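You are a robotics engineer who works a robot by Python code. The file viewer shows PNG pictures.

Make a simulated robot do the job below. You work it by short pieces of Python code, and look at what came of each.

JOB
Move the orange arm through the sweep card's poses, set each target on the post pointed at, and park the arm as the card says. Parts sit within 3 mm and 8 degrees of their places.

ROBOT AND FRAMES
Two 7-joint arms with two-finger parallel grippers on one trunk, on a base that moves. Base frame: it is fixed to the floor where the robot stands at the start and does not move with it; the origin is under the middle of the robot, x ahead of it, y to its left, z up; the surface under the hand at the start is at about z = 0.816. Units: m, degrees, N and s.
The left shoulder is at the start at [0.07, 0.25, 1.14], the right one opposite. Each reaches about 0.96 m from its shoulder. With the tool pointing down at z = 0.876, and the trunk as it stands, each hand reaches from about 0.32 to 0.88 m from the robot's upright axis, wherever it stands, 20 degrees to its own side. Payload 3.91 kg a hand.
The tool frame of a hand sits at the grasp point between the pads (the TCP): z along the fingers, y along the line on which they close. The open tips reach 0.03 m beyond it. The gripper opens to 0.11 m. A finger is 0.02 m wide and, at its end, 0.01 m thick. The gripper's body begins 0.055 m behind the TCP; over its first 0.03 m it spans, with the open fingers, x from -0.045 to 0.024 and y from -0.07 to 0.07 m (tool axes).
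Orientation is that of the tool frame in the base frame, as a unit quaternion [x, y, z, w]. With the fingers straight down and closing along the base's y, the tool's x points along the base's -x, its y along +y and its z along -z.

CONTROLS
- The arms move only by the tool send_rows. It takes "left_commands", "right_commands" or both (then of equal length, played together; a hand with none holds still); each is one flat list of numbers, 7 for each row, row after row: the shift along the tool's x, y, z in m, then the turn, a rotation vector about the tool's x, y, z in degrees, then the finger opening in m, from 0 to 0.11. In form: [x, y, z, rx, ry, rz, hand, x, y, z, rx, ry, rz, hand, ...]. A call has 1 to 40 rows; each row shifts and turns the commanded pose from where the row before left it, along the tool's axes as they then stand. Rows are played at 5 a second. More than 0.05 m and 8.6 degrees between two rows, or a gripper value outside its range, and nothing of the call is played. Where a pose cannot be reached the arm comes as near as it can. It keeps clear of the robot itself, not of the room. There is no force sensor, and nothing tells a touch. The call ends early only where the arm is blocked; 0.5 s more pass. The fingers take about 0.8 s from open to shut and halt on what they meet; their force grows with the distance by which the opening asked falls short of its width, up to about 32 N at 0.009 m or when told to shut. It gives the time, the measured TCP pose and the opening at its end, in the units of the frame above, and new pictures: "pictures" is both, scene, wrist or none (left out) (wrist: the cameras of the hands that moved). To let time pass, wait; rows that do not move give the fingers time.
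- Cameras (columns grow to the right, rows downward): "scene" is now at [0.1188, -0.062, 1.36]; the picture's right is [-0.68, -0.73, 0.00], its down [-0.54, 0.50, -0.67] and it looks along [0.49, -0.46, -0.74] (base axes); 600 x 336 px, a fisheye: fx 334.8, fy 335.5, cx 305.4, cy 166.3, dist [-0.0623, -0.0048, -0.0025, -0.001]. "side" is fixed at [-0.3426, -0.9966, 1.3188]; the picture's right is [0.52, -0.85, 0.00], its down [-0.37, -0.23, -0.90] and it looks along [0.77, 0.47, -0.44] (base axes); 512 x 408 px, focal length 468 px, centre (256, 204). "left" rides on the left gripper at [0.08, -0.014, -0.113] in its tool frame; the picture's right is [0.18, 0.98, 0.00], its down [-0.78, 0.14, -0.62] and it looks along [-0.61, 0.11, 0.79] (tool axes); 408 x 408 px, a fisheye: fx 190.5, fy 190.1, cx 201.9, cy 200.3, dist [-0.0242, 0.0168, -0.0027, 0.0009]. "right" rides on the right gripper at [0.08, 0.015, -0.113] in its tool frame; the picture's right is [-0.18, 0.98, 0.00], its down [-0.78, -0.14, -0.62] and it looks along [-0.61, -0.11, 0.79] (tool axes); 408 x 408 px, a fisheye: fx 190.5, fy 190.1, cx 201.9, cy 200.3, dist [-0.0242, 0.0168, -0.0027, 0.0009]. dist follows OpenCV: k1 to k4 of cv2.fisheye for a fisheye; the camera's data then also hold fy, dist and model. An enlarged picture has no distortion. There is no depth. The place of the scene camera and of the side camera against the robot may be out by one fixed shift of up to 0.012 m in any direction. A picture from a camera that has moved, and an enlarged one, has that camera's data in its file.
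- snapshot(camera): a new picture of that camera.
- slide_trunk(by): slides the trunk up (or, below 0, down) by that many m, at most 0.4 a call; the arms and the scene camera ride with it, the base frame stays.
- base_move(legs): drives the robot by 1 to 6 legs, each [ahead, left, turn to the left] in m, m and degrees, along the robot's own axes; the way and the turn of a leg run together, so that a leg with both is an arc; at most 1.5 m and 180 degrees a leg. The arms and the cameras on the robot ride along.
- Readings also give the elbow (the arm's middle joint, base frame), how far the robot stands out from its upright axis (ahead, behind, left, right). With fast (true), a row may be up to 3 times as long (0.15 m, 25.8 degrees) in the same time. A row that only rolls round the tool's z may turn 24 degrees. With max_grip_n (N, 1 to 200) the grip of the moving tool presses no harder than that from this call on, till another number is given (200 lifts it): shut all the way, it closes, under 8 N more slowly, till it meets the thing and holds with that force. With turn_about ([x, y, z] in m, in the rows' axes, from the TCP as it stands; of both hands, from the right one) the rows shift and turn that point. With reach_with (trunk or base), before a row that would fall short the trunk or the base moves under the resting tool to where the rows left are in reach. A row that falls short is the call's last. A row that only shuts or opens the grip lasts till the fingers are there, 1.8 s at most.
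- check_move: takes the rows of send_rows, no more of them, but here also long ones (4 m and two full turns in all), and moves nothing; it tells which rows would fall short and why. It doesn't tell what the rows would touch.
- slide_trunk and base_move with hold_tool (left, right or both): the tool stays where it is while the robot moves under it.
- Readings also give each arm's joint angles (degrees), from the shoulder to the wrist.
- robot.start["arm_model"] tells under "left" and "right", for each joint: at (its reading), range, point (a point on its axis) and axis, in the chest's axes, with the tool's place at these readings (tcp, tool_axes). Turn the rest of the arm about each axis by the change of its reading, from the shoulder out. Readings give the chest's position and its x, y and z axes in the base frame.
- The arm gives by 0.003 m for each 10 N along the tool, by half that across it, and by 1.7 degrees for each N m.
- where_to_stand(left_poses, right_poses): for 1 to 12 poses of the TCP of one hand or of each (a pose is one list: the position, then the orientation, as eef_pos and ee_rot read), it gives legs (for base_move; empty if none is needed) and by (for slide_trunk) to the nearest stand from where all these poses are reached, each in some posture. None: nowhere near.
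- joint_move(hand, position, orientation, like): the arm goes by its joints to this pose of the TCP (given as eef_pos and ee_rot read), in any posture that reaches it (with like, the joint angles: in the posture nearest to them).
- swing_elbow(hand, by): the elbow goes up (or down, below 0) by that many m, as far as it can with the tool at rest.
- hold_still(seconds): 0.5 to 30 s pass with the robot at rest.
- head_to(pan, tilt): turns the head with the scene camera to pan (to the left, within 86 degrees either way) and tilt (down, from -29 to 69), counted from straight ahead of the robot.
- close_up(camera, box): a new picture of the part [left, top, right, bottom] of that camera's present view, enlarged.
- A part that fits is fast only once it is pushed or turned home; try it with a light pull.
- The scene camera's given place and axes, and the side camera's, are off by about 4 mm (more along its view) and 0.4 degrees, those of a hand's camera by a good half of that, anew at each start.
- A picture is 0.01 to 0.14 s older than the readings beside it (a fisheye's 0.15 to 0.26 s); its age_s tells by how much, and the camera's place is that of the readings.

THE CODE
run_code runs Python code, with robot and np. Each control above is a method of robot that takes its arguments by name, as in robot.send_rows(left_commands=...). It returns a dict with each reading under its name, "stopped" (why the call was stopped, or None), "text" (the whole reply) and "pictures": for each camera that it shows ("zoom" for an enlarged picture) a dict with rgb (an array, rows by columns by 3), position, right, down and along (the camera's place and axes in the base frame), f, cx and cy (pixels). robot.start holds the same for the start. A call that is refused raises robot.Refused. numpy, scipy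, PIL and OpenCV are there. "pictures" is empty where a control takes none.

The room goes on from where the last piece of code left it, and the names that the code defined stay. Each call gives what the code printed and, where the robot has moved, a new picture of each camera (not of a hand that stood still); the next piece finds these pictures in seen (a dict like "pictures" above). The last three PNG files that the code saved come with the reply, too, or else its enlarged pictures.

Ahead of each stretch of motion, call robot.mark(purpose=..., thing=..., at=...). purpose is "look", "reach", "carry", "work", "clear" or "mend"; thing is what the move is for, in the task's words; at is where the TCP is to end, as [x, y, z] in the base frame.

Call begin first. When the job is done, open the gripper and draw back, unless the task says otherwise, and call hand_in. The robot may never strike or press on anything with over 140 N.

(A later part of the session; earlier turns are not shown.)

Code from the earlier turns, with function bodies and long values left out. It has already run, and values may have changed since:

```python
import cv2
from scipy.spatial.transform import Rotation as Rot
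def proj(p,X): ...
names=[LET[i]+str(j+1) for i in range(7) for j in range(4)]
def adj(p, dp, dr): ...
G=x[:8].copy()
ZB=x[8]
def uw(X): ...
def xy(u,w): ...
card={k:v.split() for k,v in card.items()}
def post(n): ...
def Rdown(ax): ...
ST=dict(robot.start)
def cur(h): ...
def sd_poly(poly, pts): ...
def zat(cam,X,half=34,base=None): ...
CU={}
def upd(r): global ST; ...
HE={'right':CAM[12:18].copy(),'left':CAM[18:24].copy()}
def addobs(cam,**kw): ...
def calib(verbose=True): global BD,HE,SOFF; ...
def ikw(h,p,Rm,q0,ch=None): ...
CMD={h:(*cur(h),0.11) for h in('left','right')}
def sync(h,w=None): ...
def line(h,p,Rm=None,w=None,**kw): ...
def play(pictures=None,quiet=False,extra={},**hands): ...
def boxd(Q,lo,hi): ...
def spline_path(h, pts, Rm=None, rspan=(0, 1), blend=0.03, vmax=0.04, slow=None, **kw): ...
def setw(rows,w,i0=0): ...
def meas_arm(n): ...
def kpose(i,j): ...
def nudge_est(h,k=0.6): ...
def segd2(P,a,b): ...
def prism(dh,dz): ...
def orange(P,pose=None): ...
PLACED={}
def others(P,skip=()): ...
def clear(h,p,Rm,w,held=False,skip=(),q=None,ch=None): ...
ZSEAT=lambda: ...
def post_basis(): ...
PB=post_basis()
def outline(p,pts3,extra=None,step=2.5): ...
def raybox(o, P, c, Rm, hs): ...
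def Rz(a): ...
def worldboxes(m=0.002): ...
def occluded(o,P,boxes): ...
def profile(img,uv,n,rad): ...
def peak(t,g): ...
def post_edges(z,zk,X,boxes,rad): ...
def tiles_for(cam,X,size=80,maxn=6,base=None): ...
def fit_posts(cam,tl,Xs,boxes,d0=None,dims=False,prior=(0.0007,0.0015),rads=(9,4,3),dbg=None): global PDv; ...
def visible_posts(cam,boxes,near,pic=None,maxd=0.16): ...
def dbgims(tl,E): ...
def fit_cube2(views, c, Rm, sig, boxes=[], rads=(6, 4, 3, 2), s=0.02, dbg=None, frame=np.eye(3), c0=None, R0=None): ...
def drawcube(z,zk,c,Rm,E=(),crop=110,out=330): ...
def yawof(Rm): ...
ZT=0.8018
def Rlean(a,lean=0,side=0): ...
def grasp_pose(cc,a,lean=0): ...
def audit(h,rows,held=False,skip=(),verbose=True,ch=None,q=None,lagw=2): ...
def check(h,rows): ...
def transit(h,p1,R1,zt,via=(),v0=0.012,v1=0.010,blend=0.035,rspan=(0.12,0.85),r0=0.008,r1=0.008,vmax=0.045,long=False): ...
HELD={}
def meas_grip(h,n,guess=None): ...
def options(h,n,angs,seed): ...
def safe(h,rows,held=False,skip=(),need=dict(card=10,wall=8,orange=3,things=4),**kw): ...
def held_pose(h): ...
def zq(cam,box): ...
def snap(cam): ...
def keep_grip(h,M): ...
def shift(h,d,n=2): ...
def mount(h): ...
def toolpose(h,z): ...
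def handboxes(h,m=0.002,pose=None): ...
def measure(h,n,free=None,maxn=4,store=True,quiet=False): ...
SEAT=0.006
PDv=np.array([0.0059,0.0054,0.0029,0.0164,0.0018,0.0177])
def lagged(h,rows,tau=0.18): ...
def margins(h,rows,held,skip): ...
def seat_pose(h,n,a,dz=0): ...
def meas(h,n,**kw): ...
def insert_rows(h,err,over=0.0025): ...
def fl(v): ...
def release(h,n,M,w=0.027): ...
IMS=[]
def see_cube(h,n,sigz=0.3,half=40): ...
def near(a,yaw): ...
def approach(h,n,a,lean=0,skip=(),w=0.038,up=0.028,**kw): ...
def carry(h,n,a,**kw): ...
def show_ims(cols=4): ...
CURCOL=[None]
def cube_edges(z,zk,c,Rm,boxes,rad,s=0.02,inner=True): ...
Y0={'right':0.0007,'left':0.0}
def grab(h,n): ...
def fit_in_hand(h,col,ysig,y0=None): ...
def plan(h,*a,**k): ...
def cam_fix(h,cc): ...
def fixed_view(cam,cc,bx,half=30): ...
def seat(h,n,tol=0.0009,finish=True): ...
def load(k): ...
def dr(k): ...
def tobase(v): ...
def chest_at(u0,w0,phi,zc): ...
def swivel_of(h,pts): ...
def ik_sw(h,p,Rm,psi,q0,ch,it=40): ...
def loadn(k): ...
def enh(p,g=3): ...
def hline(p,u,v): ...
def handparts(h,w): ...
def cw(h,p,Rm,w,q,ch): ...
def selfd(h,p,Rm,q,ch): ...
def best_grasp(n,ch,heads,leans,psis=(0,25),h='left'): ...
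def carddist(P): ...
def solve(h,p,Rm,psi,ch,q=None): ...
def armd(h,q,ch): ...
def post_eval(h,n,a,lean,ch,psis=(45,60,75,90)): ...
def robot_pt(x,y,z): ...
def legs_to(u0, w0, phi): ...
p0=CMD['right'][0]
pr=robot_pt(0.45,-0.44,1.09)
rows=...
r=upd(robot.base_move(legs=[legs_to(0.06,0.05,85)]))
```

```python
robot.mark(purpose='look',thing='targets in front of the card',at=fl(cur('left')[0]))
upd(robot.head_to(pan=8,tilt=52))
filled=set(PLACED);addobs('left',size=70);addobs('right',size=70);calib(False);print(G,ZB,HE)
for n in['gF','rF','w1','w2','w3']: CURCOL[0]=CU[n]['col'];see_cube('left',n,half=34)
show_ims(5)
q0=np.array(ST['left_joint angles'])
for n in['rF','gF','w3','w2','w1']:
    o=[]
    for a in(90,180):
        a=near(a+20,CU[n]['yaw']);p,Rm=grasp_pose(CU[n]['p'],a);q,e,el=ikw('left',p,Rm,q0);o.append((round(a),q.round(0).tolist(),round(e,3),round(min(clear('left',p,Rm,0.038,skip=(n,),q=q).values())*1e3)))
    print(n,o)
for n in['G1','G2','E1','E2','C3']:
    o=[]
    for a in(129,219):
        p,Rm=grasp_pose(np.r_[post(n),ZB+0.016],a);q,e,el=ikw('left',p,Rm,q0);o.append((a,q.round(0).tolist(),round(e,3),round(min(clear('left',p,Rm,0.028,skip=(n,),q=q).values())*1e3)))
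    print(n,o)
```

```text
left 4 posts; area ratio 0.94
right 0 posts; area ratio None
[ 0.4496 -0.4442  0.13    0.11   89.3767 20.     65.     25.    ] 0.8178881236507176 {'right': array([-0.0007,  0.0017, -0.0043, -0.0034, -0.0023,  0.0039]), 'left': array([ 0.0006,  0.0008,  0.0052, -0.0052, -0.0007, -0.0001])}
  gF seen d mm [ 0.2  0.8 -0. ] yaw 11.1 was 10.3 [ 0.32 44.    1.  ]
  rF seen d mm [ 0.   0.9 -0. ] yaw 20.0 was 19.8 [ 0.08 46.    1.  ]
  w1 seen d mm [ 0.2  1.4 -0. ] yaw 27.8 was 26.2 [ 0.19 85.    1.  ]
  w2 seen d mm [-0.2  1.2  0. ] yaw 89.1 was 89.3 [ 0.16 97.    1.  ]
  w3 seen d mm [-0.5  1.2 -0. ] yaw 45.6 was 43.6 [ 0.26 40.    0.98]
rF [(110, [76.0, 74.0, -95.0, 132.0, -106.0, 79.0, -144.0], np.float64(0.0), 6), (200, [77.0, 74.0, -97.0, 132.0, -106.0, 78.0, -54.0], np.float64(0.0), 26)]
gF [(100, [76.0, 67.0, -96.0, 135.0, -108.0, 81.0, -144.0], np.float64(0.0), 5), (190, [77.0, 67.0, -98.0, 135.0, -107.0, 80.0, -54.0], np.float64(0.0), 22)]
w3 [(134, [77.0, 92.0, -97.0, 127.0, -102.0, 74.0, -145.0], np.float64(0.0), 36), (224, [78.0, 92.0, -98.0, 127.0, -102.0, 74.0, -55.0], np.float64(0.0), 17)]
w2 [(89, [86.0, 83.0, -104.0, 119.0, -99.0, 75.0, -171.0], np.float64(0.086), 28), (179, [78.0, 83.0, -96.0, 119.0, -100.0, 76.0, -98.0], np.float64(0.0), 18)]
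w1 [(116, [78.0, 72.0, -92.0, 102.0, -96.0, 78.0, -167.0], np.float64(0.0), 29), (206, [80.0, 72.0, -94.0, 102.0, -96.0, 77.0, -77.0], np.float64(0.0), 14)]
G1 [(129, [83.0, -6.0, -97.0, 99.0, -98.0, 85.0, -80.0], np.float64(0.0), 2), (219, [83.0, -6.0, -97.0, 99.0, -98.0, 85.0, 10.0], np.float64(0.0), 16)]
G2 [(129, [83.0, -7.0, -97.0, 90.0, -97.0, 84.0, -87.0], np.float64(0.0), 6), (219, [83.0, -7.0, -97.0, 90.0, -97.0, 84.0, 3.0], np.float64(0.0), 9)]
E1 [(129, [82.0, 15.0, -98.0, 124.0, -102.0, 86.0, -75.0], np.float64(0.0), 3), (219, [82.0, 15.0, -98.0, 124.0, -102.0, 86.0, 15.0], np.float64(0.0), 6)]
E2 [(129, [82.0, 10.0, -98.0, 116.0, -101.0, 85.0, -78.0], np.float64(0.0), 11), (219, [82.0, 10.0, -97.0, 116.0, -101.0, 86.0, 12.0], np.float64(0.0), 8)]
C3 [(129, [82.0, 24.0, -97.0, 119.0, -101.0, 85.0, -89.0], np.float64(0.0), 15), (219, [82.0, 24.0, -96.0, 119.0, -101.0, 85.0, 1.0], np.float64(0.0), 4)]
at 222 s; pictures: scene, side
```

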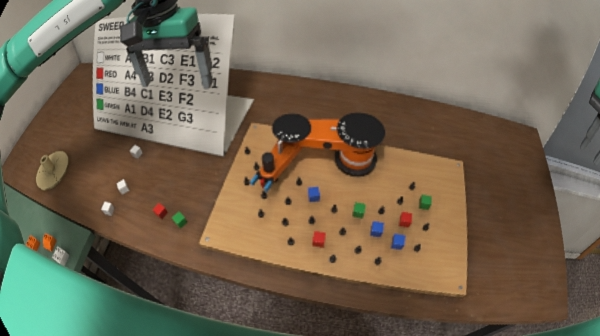

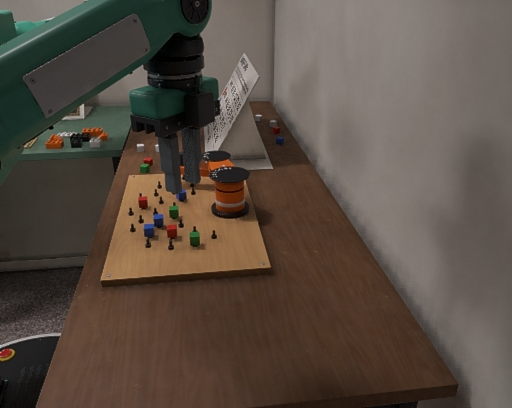

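```python
def others(P,skip=()):
    d=np.full(len(P),1.0);low=P[:,2]<0.885
    if not low.any(): return d
    Q=P[low];dd=np.full(len(Q),1.0)
    for n in names:
        if n in skip: continue
        if n in PLACED: dd=np.minimum(dd,boxd((Q-np.r_[post(n),ZB+0.016])@Rz(PLACED[n]['yaw']),[-0.0105,-0.0105,-0.02],[0.0105,0.0105,0.01]))
        else: dd=np.minimum(dd,prism(np.linalg.norm(Q[:,:2]-post(n),axis=1)-0.003,Q[:,2]-ZB-0.018))
    for n,c in CU.items():
        if n in skip or c.get('done'): continue
        dd=np.minimum(dd,boxd((Q-c['p'])@Rz(c['yaw']),[-0.0105,-0.0105,-0.02],[0.0105,0.0105,0.01]))
    d[low]=dd;return d
def table_opts(h,ns,angs,lean=0):
    print('   ',list(angs))
    for n in ns: print(n,[int(min(min(clear(h,*grasp_pose(np.r_[post(n),ZB+0.016],a,lean),0.027,skip=(n,)).values()),0.04)*1e3) for a in angs])
table_opts('left',['G1','G2','E1','E2','C3','A2','B1','A4','B3','C1','A1'],range(110,290,10))
for n in['rF','gF','w3','w2','w1']:
    print(n,[(round(near(a+20,CU[n]['yaw'])),{k:round(v*1e3) for k,v in clear('left',*grasp_pose(CU[n]['p'],near(a+20,CU[n]['yaw'])),0.036,skip=(n,)).items() if v<0.06}) for a in(90,180)])
```

```text
[110, 120, 130, 140, 150, 160, 170, 180, 190, 200, 210, 220, 230, 240, 250, 260, 270, 280]
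G1 [4, 4, 5, 4, 4, 4, 5, 7, 10, 15, 17, 16, 16, 13, 9, 6, 5, 4]
G2 [8, 8, 9, 8, 8, 8, 9, 11, 11, 11, 11, 13, 11, 11, 11, 10, 9, 8]
E1 [0, 2, 6, 9, 12, 14, 17, 19, 17, 14, 11, 9, 5, 1, 1, 3, 1, 3]
E2 [13, 12, 11, 12, 12, 9, 7, 9, 9, 10, 8, 8, 10, 14, 13, 11, 11, 13]
C3 [11, 14, 18, 19, 19, 19, 18, 16, 12, 8, 5, 5, 7, 7, 7, 5, 6, 8]
A2 [2, 1, 0, 0, 1, 3, 6, 7, 7, 7, 7, 8, 6, 5, 3, 1, 0, 0]
B1 [0, -1, -2, -1, 0, 0, 3, 6, 9, 9, 10, 9, 5, 2, 0, -1, -2, 0]
A4 [-3, -4, -5, -5, -4, -2, 0, 3, 6, 4, 1, 0, 0, 0, -2, -4, -5, -5]
B3 [-1, 0, 0, -2, -1, 0, 2, 6, 10, 10, 9, 8, 6, 2, 0, 0, -1, -2]
C1 [8, 11, 10, 7, 5, 4, 0, -2, -5, -7, -5, -5, -4, -8, -6, -3, 0, 3]
A1 [3, 7, 7, 7, 7, 7, 7, 10, 18, 22, 23, 21, 15, 6, 4, 6, 6, 4]
rF [(110, {'things': 9}), (200, {'things': 29})]
gF [(100, {'things': 9}), (190, {'things': 24})]
w3 [(134, {'things': 36}), (224, {'things': 18})]
w2 [(89, {'things': 28}), (179, {'things': 23})]
w1 [(116, {'card': 29}), (206, {'card': 15, 'things': 53})]
at 222 s; pictures: none, as the robot has not moved
```

```python
def carry(h,n,a,**kw):
    H=HELD[h];ph,Rh=seat_pose(h,n,a,0.020);nudge_est(h,0.5)
    rows=plan(h,ph,Rh,True,(H['n'],n),v0=0.012,r0=0.004,v1=0.009,r1=0.002,**kw)
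    robot.mark(purpose='carry',thing=CU[H['n']]['col']+' target to post '+n,at=fl(seat_pose(h,n,a)[0]));play(**{h:rows})
def approach(h,n,a,lean=0,skip=(),w=0.036,up=0.028,**kw):
    c=CU[n];a=near(a,c['yaw']);pg,Rg=grasp_pose(c['p'],a,lean);c.update(a=a,lean=lean)
    rows=plan(h,pg+[0,0,up],Rg,False,(n,)+tuple(skip),w=w,**{**dict(v0=0.012,r0=0.012,v1=0.014,r1=0),**kw})
    robot.mark(purpose='reach',thing=c['col']+' target',at=fl(pg));play(**{h:rows})
c=CU['rF'];a=near(200,c['yaw']);pg,Rg=grasp_pose(c['p'],a);c.update(a=a,lean=0)
rows=setw(spline_path('left',[pg+[0,0,0.09],pg+[0,0,0.028]],Rg,rspan=(0,0.8),blend=0.05,vmax=0.04,slow=[(pg+[0,0,0.028],0,0.014)],ramp=1.5),0.036)
safe('left',rows,False,('rF',));assert check('left',rows).startswith('every')
robot.mark(purpose='reach',thing='red target',at=fl(pg));play(left=rows)
Y0['left']=0.0;grab('left','rF')
ct,Rt=fit_in_hand('left','red',3.0);show_ims()
```

```text
audit 12 rows; min mm (row): {'card': (132, 1), 'wall': (326, 0), 'orange': (130, 1), 'things': (32, 11)} ik 0.0001 q end [  81.   75.  -96.  134. -102.   81.  -55.]
every row is in reach
left 12 rows; t 225.0 pos [ 0.5886 -0.0575  0.8663] err mm [-0.1 -1.3  0.5] rot err [0.11 0.02 0.11] w 0.0363 q [  78.   75.  -93.  134. -102.   82.  -55.]
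  rF seen d mm [-1.   0.8 -0. ] yaw 19.9 was 19.8 [  0.19 191.     0.99]
left 5 rows; t 227.2 pos [ 0.5888 -0.0533  0.8382] err mm [1.1 2.1 0.4] rot err [ 0.04 -0.23 -0.13] w 0.0192 q [  77.   75.  -97.  133. -106.   78.  -54.]
  in hand mm [ 0.39  0.81 26.16] [  0.41 161.     0.86]
  in hand mm [ 0.34  0.97 26.26] [  0.48 151.     0.87]
at 227 s; pictures: scene, left, side, a.png
```

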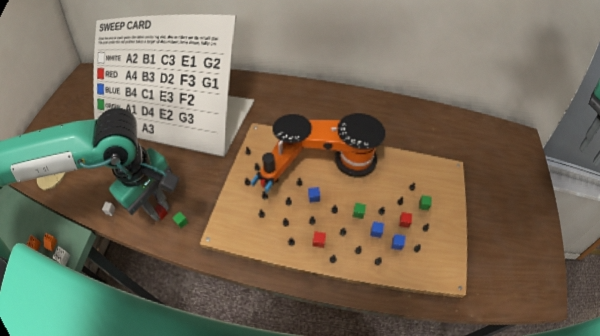

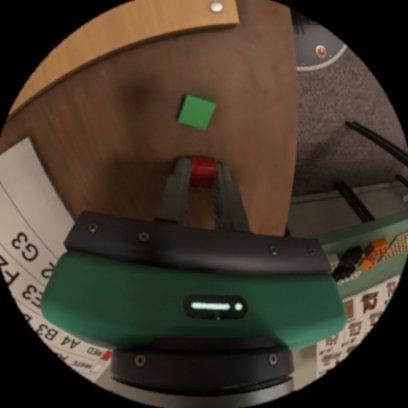

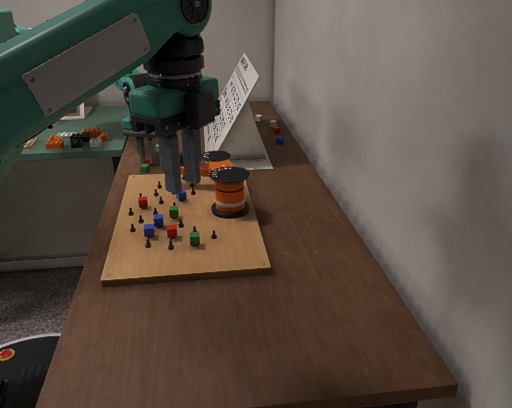

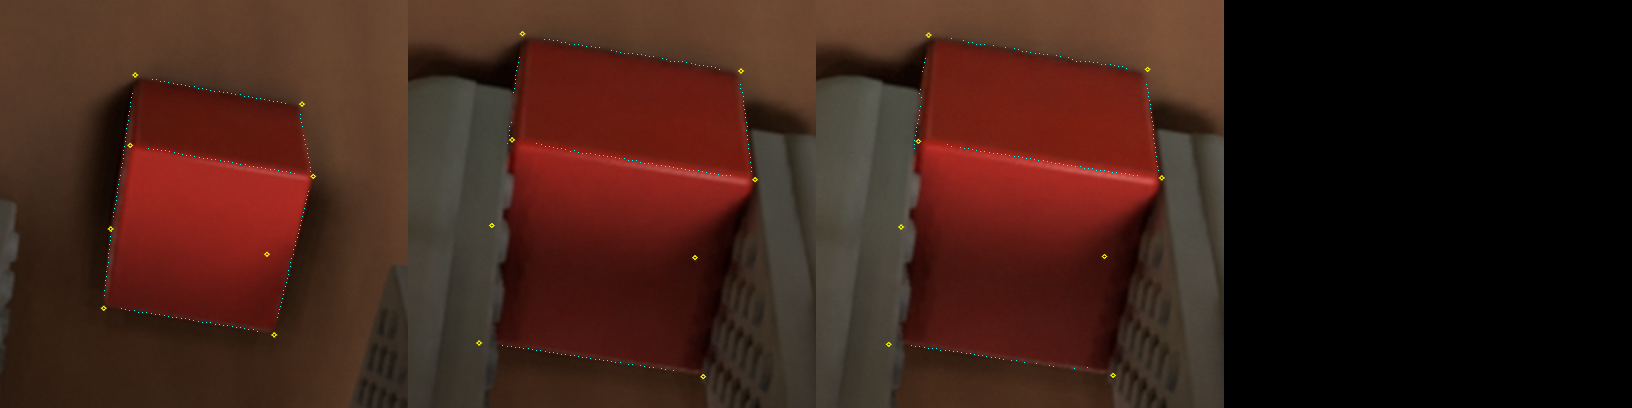

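```python
Y0['left']=0.0009;HELD['left']['c'][1]=0.0009
carry('left','G1',212)
M=meas('left','G1',store=False);M2=meas('left','G1',store=False,free=(2,1,3,.02,.2,.3))
def two_view(h,n,M,cams=('scene',)):
    H=HELD[h];CURCOL[0]=CU[H['n']]['col'];z=zat(h,M['c'],half=36,base=snap(h));hh=HE[h]+M['d'];zk=adj(z,hh[:3],hh[3:])
    bx=handboxes(h,0.003,(M['tcp'],M['Rt']))+worldboxes()+[(M['c'],np.eye(3),np.full(3,0.016))]
    V=[fixed_view(c,M['c'],bx,50 if c=='scene' else 34) for c in cams];E=[];a=np.degrees(np.arctan2(M['Rt'][1,1],M['Rt'][0,1]))+90
    f=fit_cube2([(z,zk)]+V,M['c'],M['R'],[3,1,3,.05,1,.5],boxes=handboxes(h,0.0002,(M['tcp'],M['Rt'])),rads=(6,4,2),dbg=E,frame=Rz(a))
    print('  two views: ERR',((f[0]-f[1][:,2]*0.01-np.r_[post(n),ZB+SEAT])*1e3).round(2),'in hand',(M['Rt'].T@(f[0]-M['tcp'])*1e3).round(2),np.round(f[2:],2),[len(e[2][0]) for e in E])
    IMS.append(drawcube(z,zk,f[0],f[1],E,crop=240,out=408));IMS.extend(drawcube(*v,f[0],f[1],E,crop=130,out=408) for v in V);return f
IMS.append(M['im']);f=two_view('left','G1',M,('scene','side'));IMS.extend(M['tiles']);show_ims()
```

```text
plan zt 0.905 18 rows {'card': 132, 'wall': 359, 'orange': 27, 'things': 16}
left 18 rows; t 231.2 pos [ 0.2291 -0.3961  0.8804] err mm [-0.9  0.5  0.4] rot err [-0.32  0.   -0.2 ] w 0.0192 q [ 82.  -5. -93. 101. -99.  89.   3.]
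  G1 posts 4 d [-2.5 -0.6  1.4  0.5 -1.   1.2] fit [  0.45 141.     0.96] slip [-0.1  0.1  0. ] ERR [ 0.39 -1.44 20.57] tilt [0. 0.]
  G1 posts 4 d [-2.5 -0.6  1.4  0.5 -1.   1.2] fit [  0.36 141.     0.95] slip [0.1 0.1 0.3] ERR [ 0.31 -1.55 20.79] tilt [0. 0.]
  scene posts 4 0.13 [ 1.5  0.6 -1.  -0.3  0.9 -0.5]
  side posts 7 0.15 [ 0.2 -0.3 -0.2 -0.2 -0.1 -0.1]
  two views: ERR [ 0.66 -1.65 20.48] in hand [ 0.3   0.52 26.23] [  0.38 207.     1.  ] [138, 69]
at 231 s; pictures: scene, left, side, a.png
```

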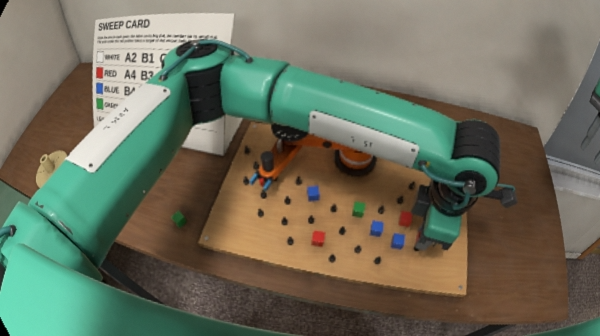

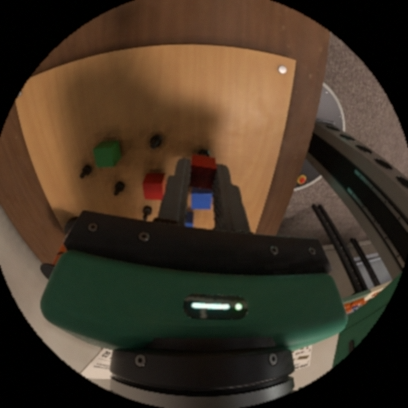

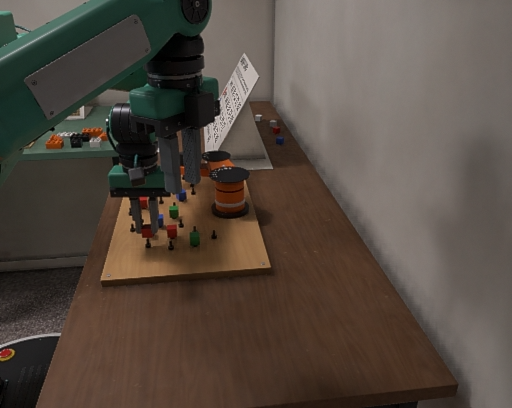

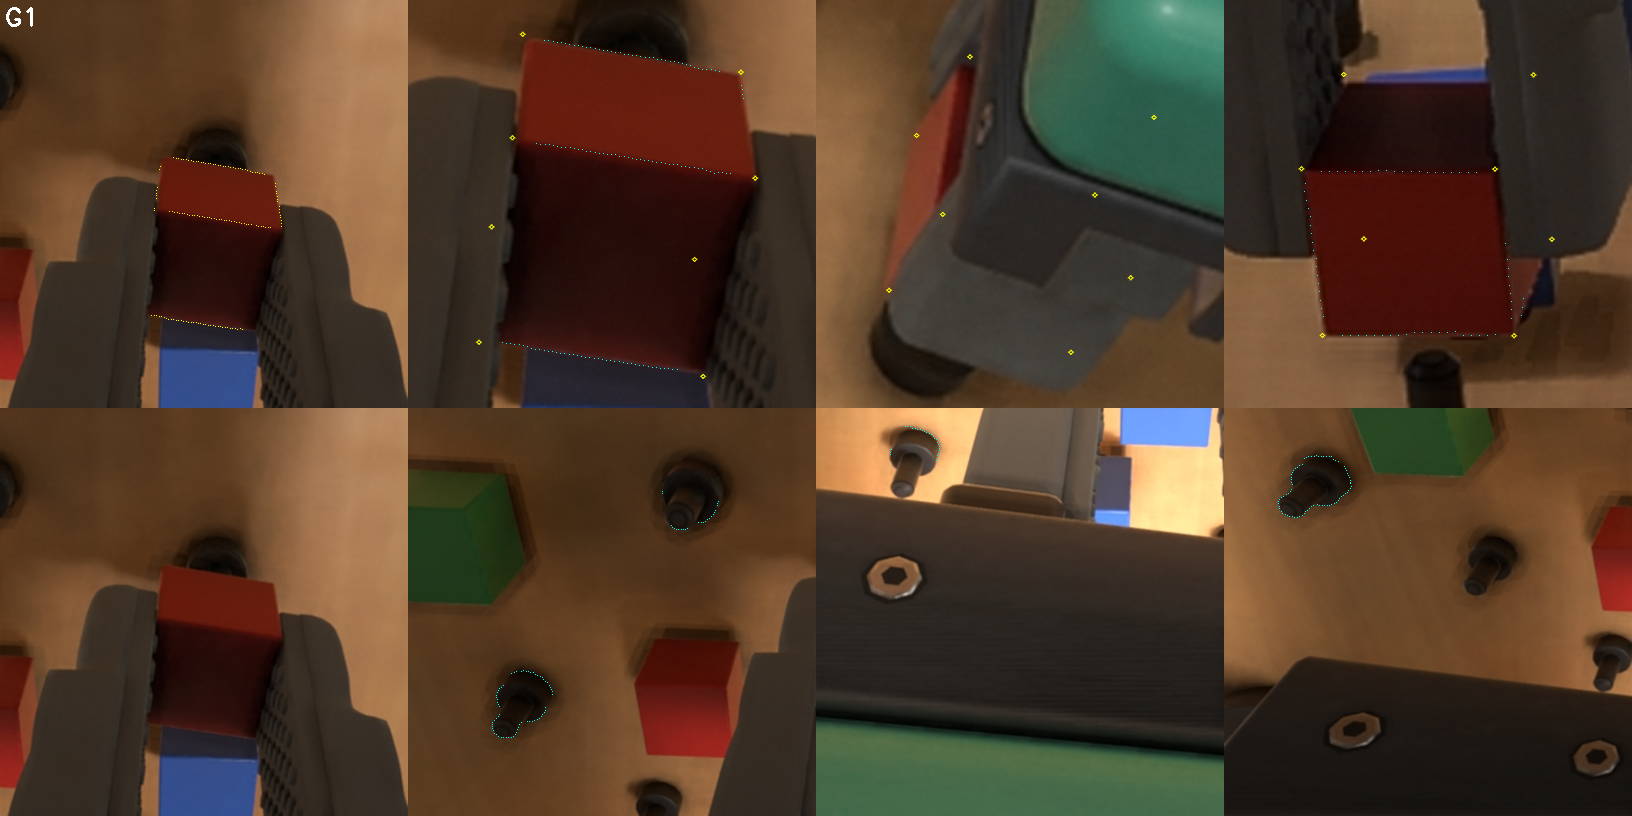

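```python
def post_edges(z,zk,X,boxes,rad):
    if 'g' not in z: z['g']=cv2.GaussianBlur(z['rgb'][...,0].astype(np.float32),(0,0),0.9)
    o=[outline(zk,X+B@PDv,extra=B) for B in PB];Bs=[];N=[]
    for k in(0,1):
        B,n,_=o[k];keep=sd_poly(o[1-k][2],proj(zk,X+B@PDv))>1.5;Bs.append(B[keep]);N.append(n[keep])
    B=np.concatenate(Bs);n=np.concatenate(N);P=X+B@PDv;uv=proj(zk,P);H,Wd=z['g'].shape
    keep=~occluded(zk['position'],P,boxes)&(uv>rad+2).all(1)&(uv[:,0]<Wd-rad-3)&(uv[:,1]<H-rad-3)
    if keep.sum()<6: return None
    B,n,uv=B[keep],n[keep],uv[keep];t,pr=profile(z['g'],uv,n,rad);g=pr[:,4:]-pr[:,:-4];off,s,ok=peak(t[2:-2],g)
    ok&=(s>np.clip(0.13*pr.max(1),5,12))&(np.abs(off)<rad)
    if ok.sum()<6: return None
    return B[ok],n[ok],uv[ok]+n[ok]*off[ok,None]
Y0['left']=0.00075;HELD['left']['c'][1]=0.00075
seat('left','G1')
approach('left','gF',190,skip=('G1',));grab('left','gF');carry('left','E2',145);seat('left','E2');show_ims()
```

```text
G1 posts 5 d [-2.3 -0.5  1.2  0.5 -1.2  1.8] fit [  0.43 144.     0.97] slip [-0.1 -0.1  0. ] ERR [ 0.27 -1.38 20.79] tilt [0. 0.]
  G1 posts 3 d [-1.3  1.1  0.8 -0.1 -0.6  0.8] fit [  0.34 148.     0.97] slip [0. 0. 0.] ERR [ 0.69 -1.33 16.03] tilt [-0.1 -0. ]
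  G1 posts 3 d [-2.4  1.1  0.9 -0.  -0.7  0.8] fit [  0.34 142.     0.97] slip [ 0. -0.  0.] ERR [-0.29  0.76 11.39] tilt [-0.1 -0. ]
  G1 posts 3 d [-1.9 -0.5  2.  -0.1 -0.1  1.1] fit [  0.24 136.     0.97] slip [-0.  -0.1 -0. ] ERR [ 0.67 -0.29  0.4 ] tilt [0.  0.1]
plan zt 0.89 16 rows {'card': 142, 'wall': 357, 'orange': 25, 'things': 12}
left 16 rows; t 238.3 pos [ 0.5455 -0.0851  0.866 ] err mm [-0.8 -2.3  0.1] rot err [ 0.11  0.01 -0.  ] w 0.0361 q [  82.   68.  -99.  137. -104.   81.  -54.]
  gF seen d mm [-2.   0.7 -0.4] yaw 10.6 was 10.3 [  0.35 184.     0.97]
left 5 rows; t 240.8 pos [ 0.5455 -0.0805  0.8379] err mm [1.2 1.6 0.1] rot err [-0.47  0.07  0.14] w 0.0194 q [  79.   68. -100.  136. -108.   78.  -53.]
  in hand mm [-0.74  1.01 25.68] [ 0.27 98.    0.87]
plan zt 0.905 15 rows {'card': 137, 'wall': 365, 'orange': 44, 'things': 16}
left 15 rows; t 244.9 pos [ 0.2965 -0.3089  0.8794] err mm [ 0.5  2.2 -0.2] rot err [-0.17  0.05 -0.17] w 0.0194 q [ 84.  10. -96. 118. -99.  86. -61.]
  E2 posts 7 d [-1.2  1.4  1.  -0.6 -0.9 -0.5] fit [  0.22 134.     1.  ] slip [-0.  0.  0.] ERR [ 0.16 -0.07 19.72] tilt [-0.  -0.1]
  E2 posts 6 d [ 0.6  0.8  0.4 -0.9 -0.9  1.6] fit [  0.17 134.     0.97] slip [ 0.  -0.1  0. ] ERR [ 0.6   0.58 15.49] tilt [-0.  -0.2]
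  E2 posts 6 d [-1.2  0.4  1.5  0.5 -1.1  2.3] fit [  0.2  137.     0.96] slip [-0.  -0.2  0. ] ERR [ 0.02 -0.23 -1.15] tilt [-0.2 -0.2]
at 248 s; pictures: scene, left, side, a.png
```

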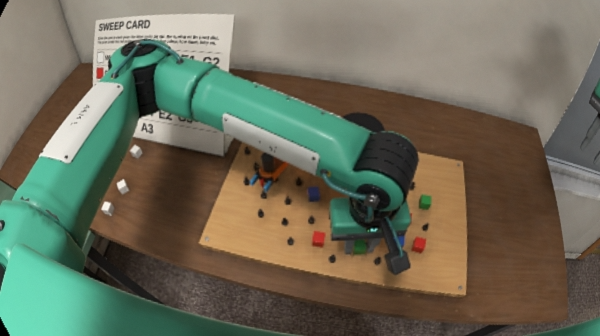

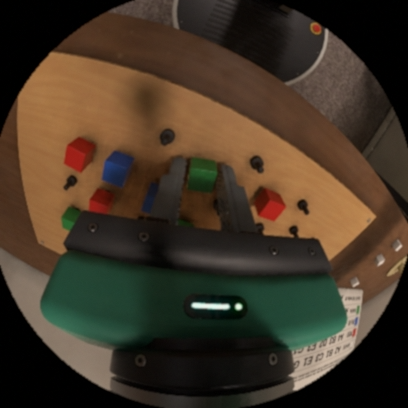

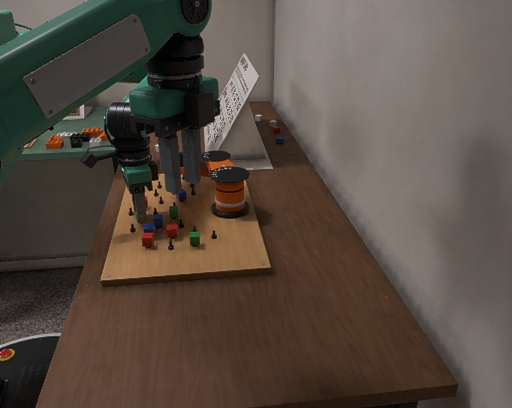

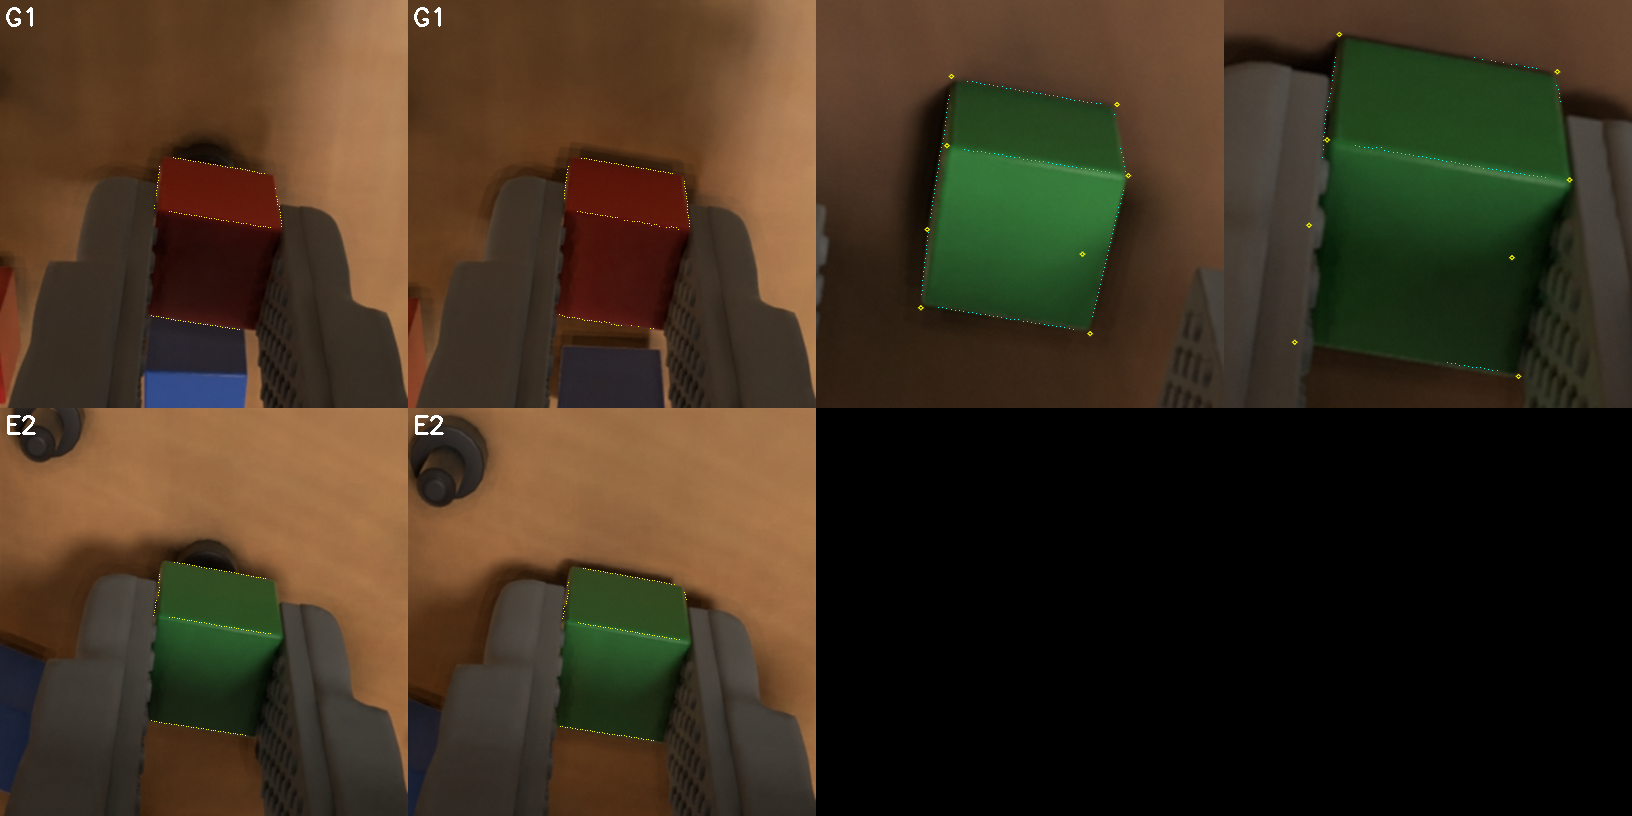

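```python
HE['left']=HE['left']+np.array([-1.2,0.5,1.0,0,0,0])*1e-3;Y0['left']=-0.00025
approach('left','w3',224,skip=('E2',));grab('left','w3');carry('left','G2',220)
M=meas('left','G2',store=False);IMS.append(M['im']);f=two_view('left','G2',M,('side',));show_ims(3)
```

```text
plan zt 0.89 19 rows {'card': 152, 'wall': 364, 'orange': 41, 'things': 12}
left 19 rows; t 252.7 pos [0.6686 0.0508 0.8667] err mm [-0.3 -0.9  0.5] rot err [-0.09  0.21 -0.41] w 0.0358 q [ 79.  94. -94. 128. -99.  78. -56.]
  w3 seen d mm [ 0.5  1.5 -0.1] yaw 45.4 was 43.6 [  0.22 160.     0.99]
left 5 rows; t 254.5 pos [0.6691 0.0541 0.8361] err mm [-0.3  0.8 -1.7] rot err [-0.17 -0.19  0.24] w 0.02 q [  76.   93.  -96.  127. -102.   73.  -53.]
  in hand mm [ 0.39  0.13 25.06] [  0.36 183.     0.99]
plan zt 0.905 21 rows {'card': 146, 'wall': 356, 'orange': 15, 'things': 16}
left 21 rows; t 259.8 pos [ 0.248  -0.4386  0.8794] err mm [0.7 1.3 0.5] rot err [ 0.26 -0.22  0.24] w 0.0199 q [ 82.  -6. -94.  92. -98.  87.   5.]
  G2 posts 3 d [-0.7 -1.8  0.   0.5 -0.4  0.9] fit [  0.3  170.     0.96] slip [ 0.  -0.3  0. ] ERR [-0.18 -1.28 20.34] tilt [-0.1 -0.3]
  side posts 6 0.14 [ 0.  -0.1  0.  -0.1 -0.   0.3]
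  two views: ERR [ 0.39 -2.14 20.58] in hand [ 0.57 -0.6  24.79] [  0.24 231.     0.99] [150, 81]
at 260 s; pictures: scene, left, side, a.png
```

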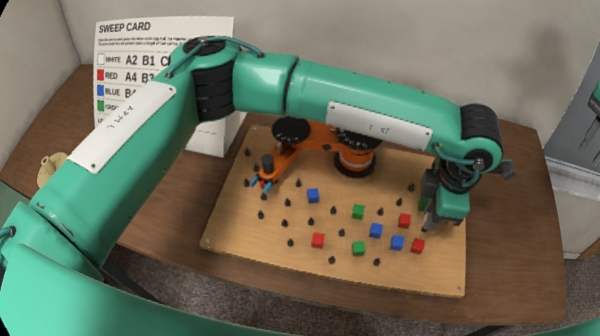

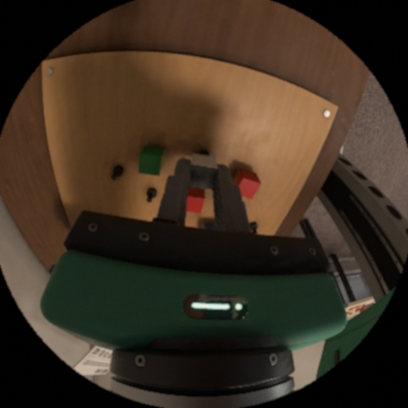

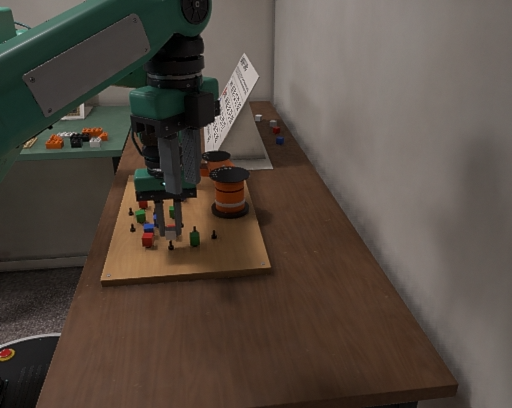

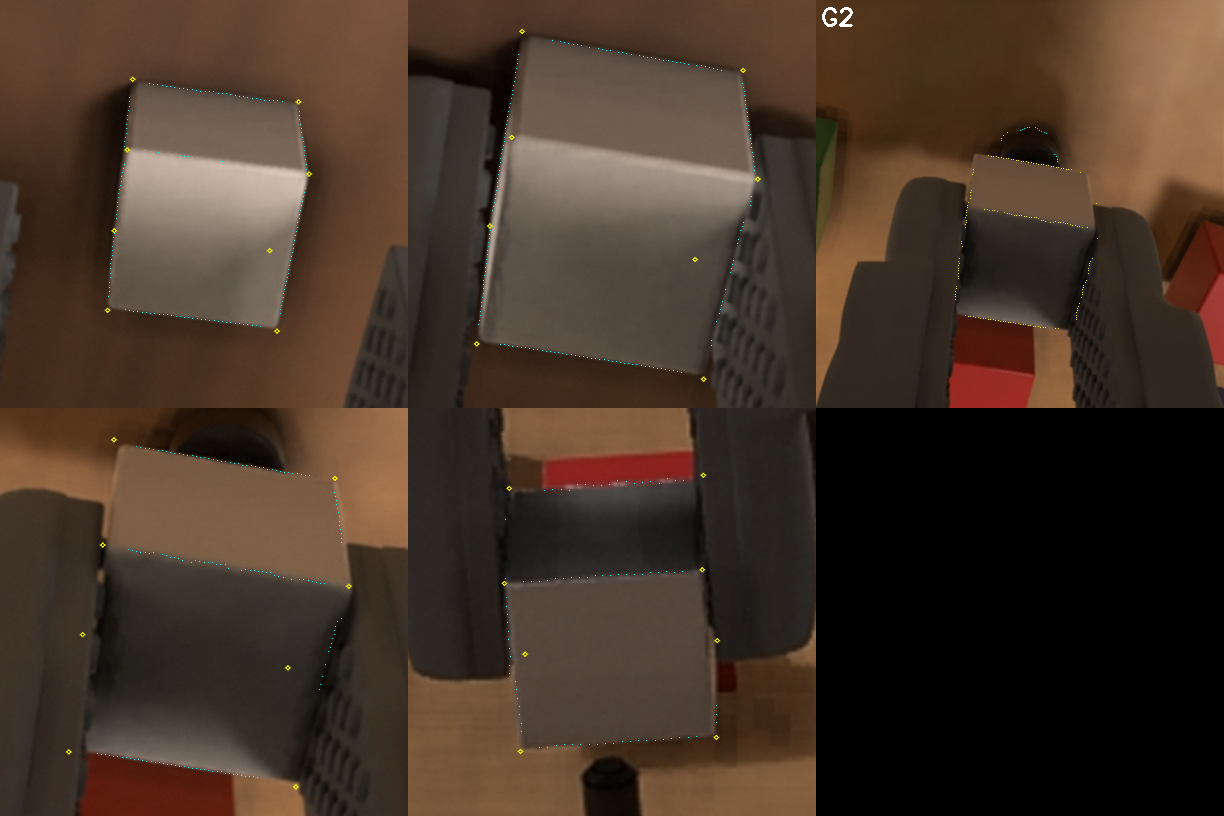

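```python
def seat(h,n,tol=0.0009,finish=True,cams=()):
    assert n in card[CU[HELD[h]['n']]['col']] and n not in PLACED
    CURCOL[0]=CU[HELD[h]['n']]['col']
    for k in range(5):
        M=meas(h,n,store=False);assert M['np']>=2 and M['fit'][1]>60 and M['fit'][2]>0.8 and np.linalg.norm(M['err'][:2])<0.008,'poor measurement'
        if cams:
            keep=len(IMS);f=two_view(h,n,M,cams);del IMS[keep:];e2=f[0]-f[1][:,2]*0.01-np.r_[post(n),ZB+SEAT]
            assert np.linalg.norm(e2-M['err'])<0.002,'views disagree';M['err']=e2
        e=np.linalg.norm(M['err'][:2]);z=M['err'][2]
        if k>0 and e<tol and z<0.017: break
        assert k<4,'does not settle'
        dz=(0.0145-z if k==0 else max(min(0.0140-z,0),-0.001)) if z>0.0128 else 0.0015
        play(**{h:shift(h,np.r_[-M['err'][:2]*(1 if k==0 else 0.75),dz],3)},quiet=True)
    IMS.append(M['im']);er=M['err']*[0.6,0.6,1];p,Rm,w=CMD[h];p1=p-np.r_[er[:2],0]
    play(**{h:[(p1-[0,0,zz],Rm,w) for zz in(max(er[2]-0.012,0.001),er[2]-0.009,er[2]-0.0055,er[2]-0.0015,er[2]+0.003,er[2]+0.003)]},quiet=True)
    M=meas(h,n,store=False);IMS.append(M['im'])
    if M['err'][2]>0.0018 or np.linalg.norm(M['err'][:2])>0.0017 or M['fit'][1]<60: raise RuntimeError('not seated')
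    if finish: release(h,n,M)
    return M
def grab(h,n):
    c=CU[n];CURCOL[0]=c['col'];f,z=see_cube(h,n);assert f[3]>60 and f[4]>0.8,'poor fit'
    c['p']=np.r_[f[0][:2],ZT+0.01];c['yaw']=yawof(f[1]);a=near(c['a'],c['yaw']);pg,Rg=grasp_pose(c['p'],a,c['lean'])
    pc_,Rc_,w=CMD[h];CMD[h]=((cur(h)[0]+toolpose(h,z)[0])/2*0.6+0.4*pc_,Rot.from_rotvec(0.5*Rot.from_matrix(cur(h)[1]@Rc_.T).as_rotvec()).as_matrix()@Rc_,w)
    rows=line(h,pg,Rg,vmax=0.012,ramp=1.3)
    play(**{h:rows+[(pg,Rg,0.0)]*2},extra=dict(max_grip_n=24));assert 0.017<ST[h+'_width']<0.0215,'grip width'
    ct,Rt=fit_in_hand(h,c['col'],0.05 if c['col']=='white' else 0.15);HELD[h]=dict(n=n,c=ct,R=Rt)
Y0['left']=-0.00045;HELD['left']['c'][1]=-0.00045;FREE=(1.5,0.08,0.1,.02,0.2,0.3)
seat('left','G2',cams=('side',))
approach('left','w2',179,skip=('G2',));grab('left','w2');carry('left','E1',180)
M=meas('left','E1',store=False);f=two_view('left','E1',M,('side',));show_ims(3)
```

```text
G2 posts 3 d [-0.4 -1.6  0.3  0.4 -0.2  0.6] fit [  0.21 135.     0.97] slip [0. 0. 0.] ERR [ 0.37 -1.48 20.22] tilt [-0.1 -0.3]
  side posts 6 0.13 [ 0.  -0.1  0.  -0.1 -0.   0.3]
  two views: ERR [ 0.43 -1.72 20.41] in hand [ 0.52 -0.68 24.87] [  0.25 239.     0.95] [161, 78]
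  G2 posts 3 d [-0.9 -1.2 -1.   0.3 -0.5  0.7] fit [  0.29 153.     0.93] slip [ 0.  -0.1  0.1] ERR [ 0.89  0.45 14.52] tilt [-0.1 -0.3]
  side posts 6 0.15 [-0.  -0.3 -0.  -0.3  0.   0.2]
  two views: ERR [ 1.19  1.31 12.75] in hand [-0.38  0.15 26.77] [  0.21 151.     0.99] [92, 59]
  G2 posts 2 d [-1.3 -0.4 -0.7  0.3 -0.4 -0.5] fit [  0.27 152.     0.9 ] slip [ 0.  -0.1  0. ] ERR [ 0.25 -1.04 14.36] tilt [-0.2 -0.3]
  side posts 5 0.15 [ 0.  -0.3  0.  -0.2 -0.   0.2]
  two views: ERR [ 0.14 -0.8  14.12] in hand [ 0.36 -0.13 25.27] [  0.23 213.     0.97] [133, 80]
  G2 posts 2 d [-1.3 -1.1 -0.5  0.2 -0.4  0.1] fit [  0.29 162.     0.99] slip [ 0.  -0.2  0. ] ERR [-0.37 -0.75  0.24] tilt [-0.2 -0.2]
plan zt 0.95 22 rows {'card': 118, 'wall': 357, 'orange': 18, 'things': 10}
left 22 rows; t 268.8 pos [ 0.7021 -0.0012  0.8651] err mm [ 1.2 -0.1 -0.9] rot err [-0.23 -0.11  0.12] w 0.0353 q [ 74.  84. -88. 120. -99.  78. -98.]
  w2 seen d mm [-1.3 -1.7 -0.3] yaw 88.9 was 89.3 [  0.21 167.     0.99]
left 6 rows; t 271.1 pos [ 0.7001 -0.0014  0.8387] err mm [0.5 1.4 0.9] rot err [0.   0.11 0.03] w 0.0196 q [  71.   83.  -90.  119. -101.   75.  -98.]
  in hand mm [-1.27 -0.43 26.91] [  0.14 100.     0.95]
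plan zt 0.905 17 rows {'card': 111, 'wall': 384, 'orange': 44, 'things': 14}
left 17 rows; t 275.6 pos [ 0.3098 -0.2646  0.8807] err mm [-0.8  0.6 -0.1] rot err [-0.13 -0.17  0.  ] w 0.0196 q [  76.   16.  -90.  126. -103.   95.  -25.]
  E1 posts 5 d [-1.9  0.5  1.8 -0.5  0.4  1.3] fit [  0.41 117.     0.97] slip [ 0.1  0.1 -0. ] ERR [-0.82 -1.64 19.64] tilt [-0.1 -0.1]
  side posts 7 0.14 [-0.  -0.3 -0.  -0.2  0.   0.2]
  two views: ERR [-0.98 -1.77 19.65] in hand [-1.19 -0.7  26.9 ] [  0.12 173.     1.  ] [148, 25]
at 276 s; pictures: scene, left, side, a.png
```

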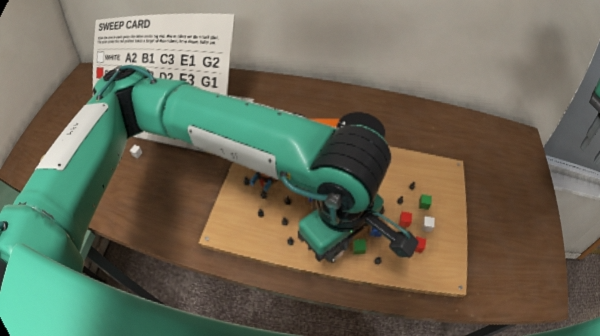

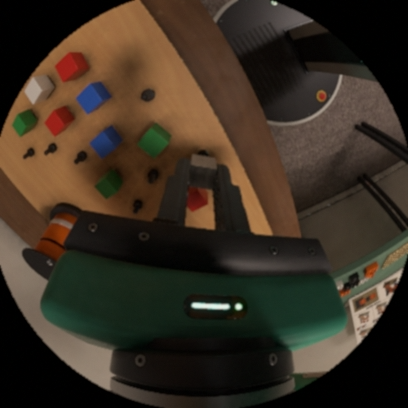

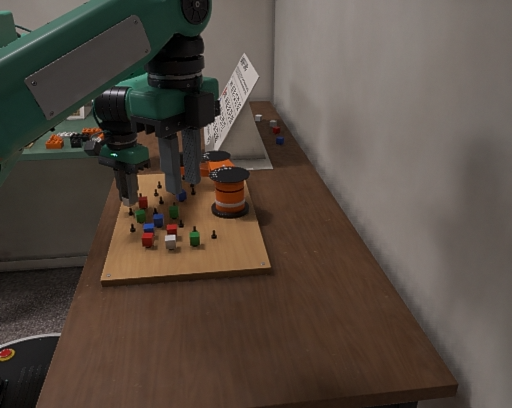

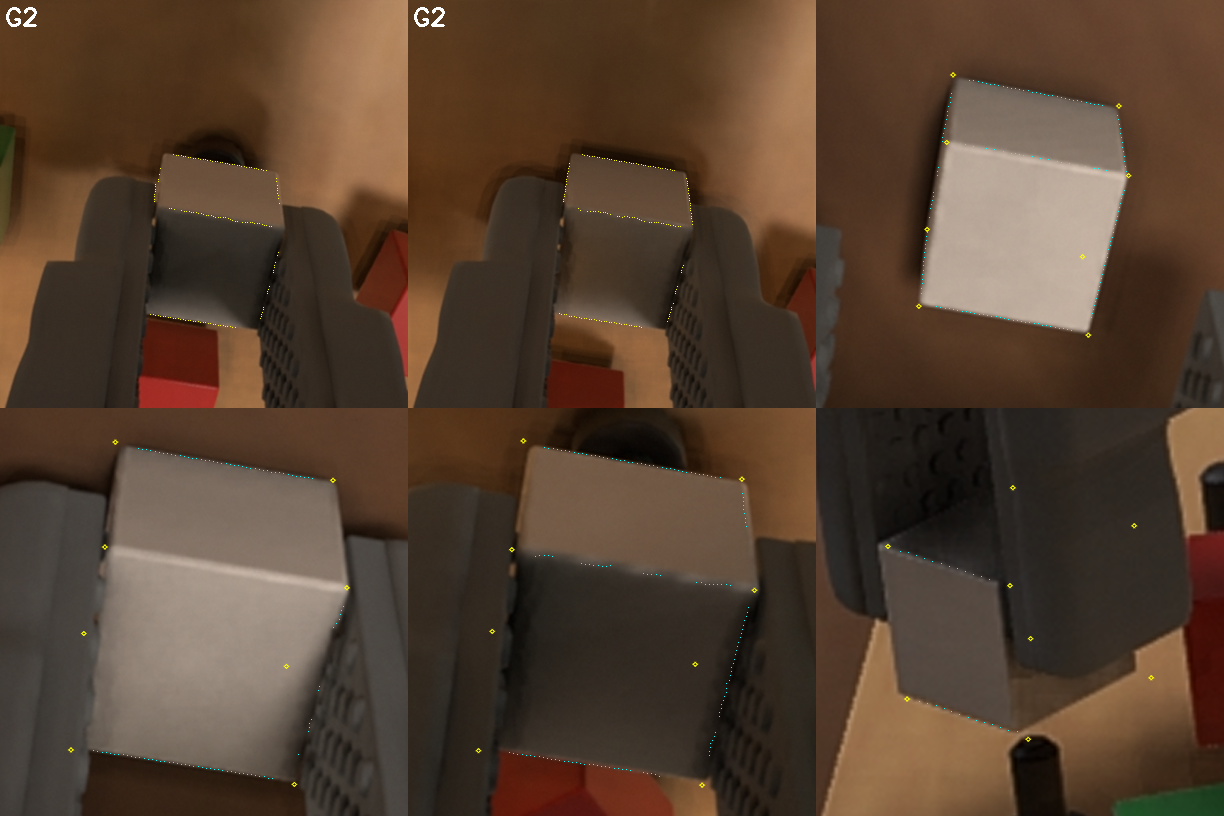

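```python
upd(robot.hold_still(seconds=0.5))
M=meas('left','E1',store=False);f=two_view('left','E1',M,('side','scene'));show_ims(3)
```

```text
E1 posts 5 d [-0.3  0.7  1.6 -0.5  0.3  1.3] fit [  0.44 106.     0.96] slip [ 0.1  0.1 -0. ] ERR [-1.04 -0.17 19.89] tilt [-0.1 -0.1]
  side posts 7 0.14 [-0.1 -0.2 -0.  -0.2  0.   0.1]
  scene posts 4 0.13 [ 1.3  0.5 -1.6 -0.3  0.7 -0.2]
  two views: ERR [-1.28 -0.31 20.07] in hand [-1.13 -0.71 26.74] [  0.3  269.     0.98] [162, 64, 43]
at 276 s; pictures: scene, side, a.png
```

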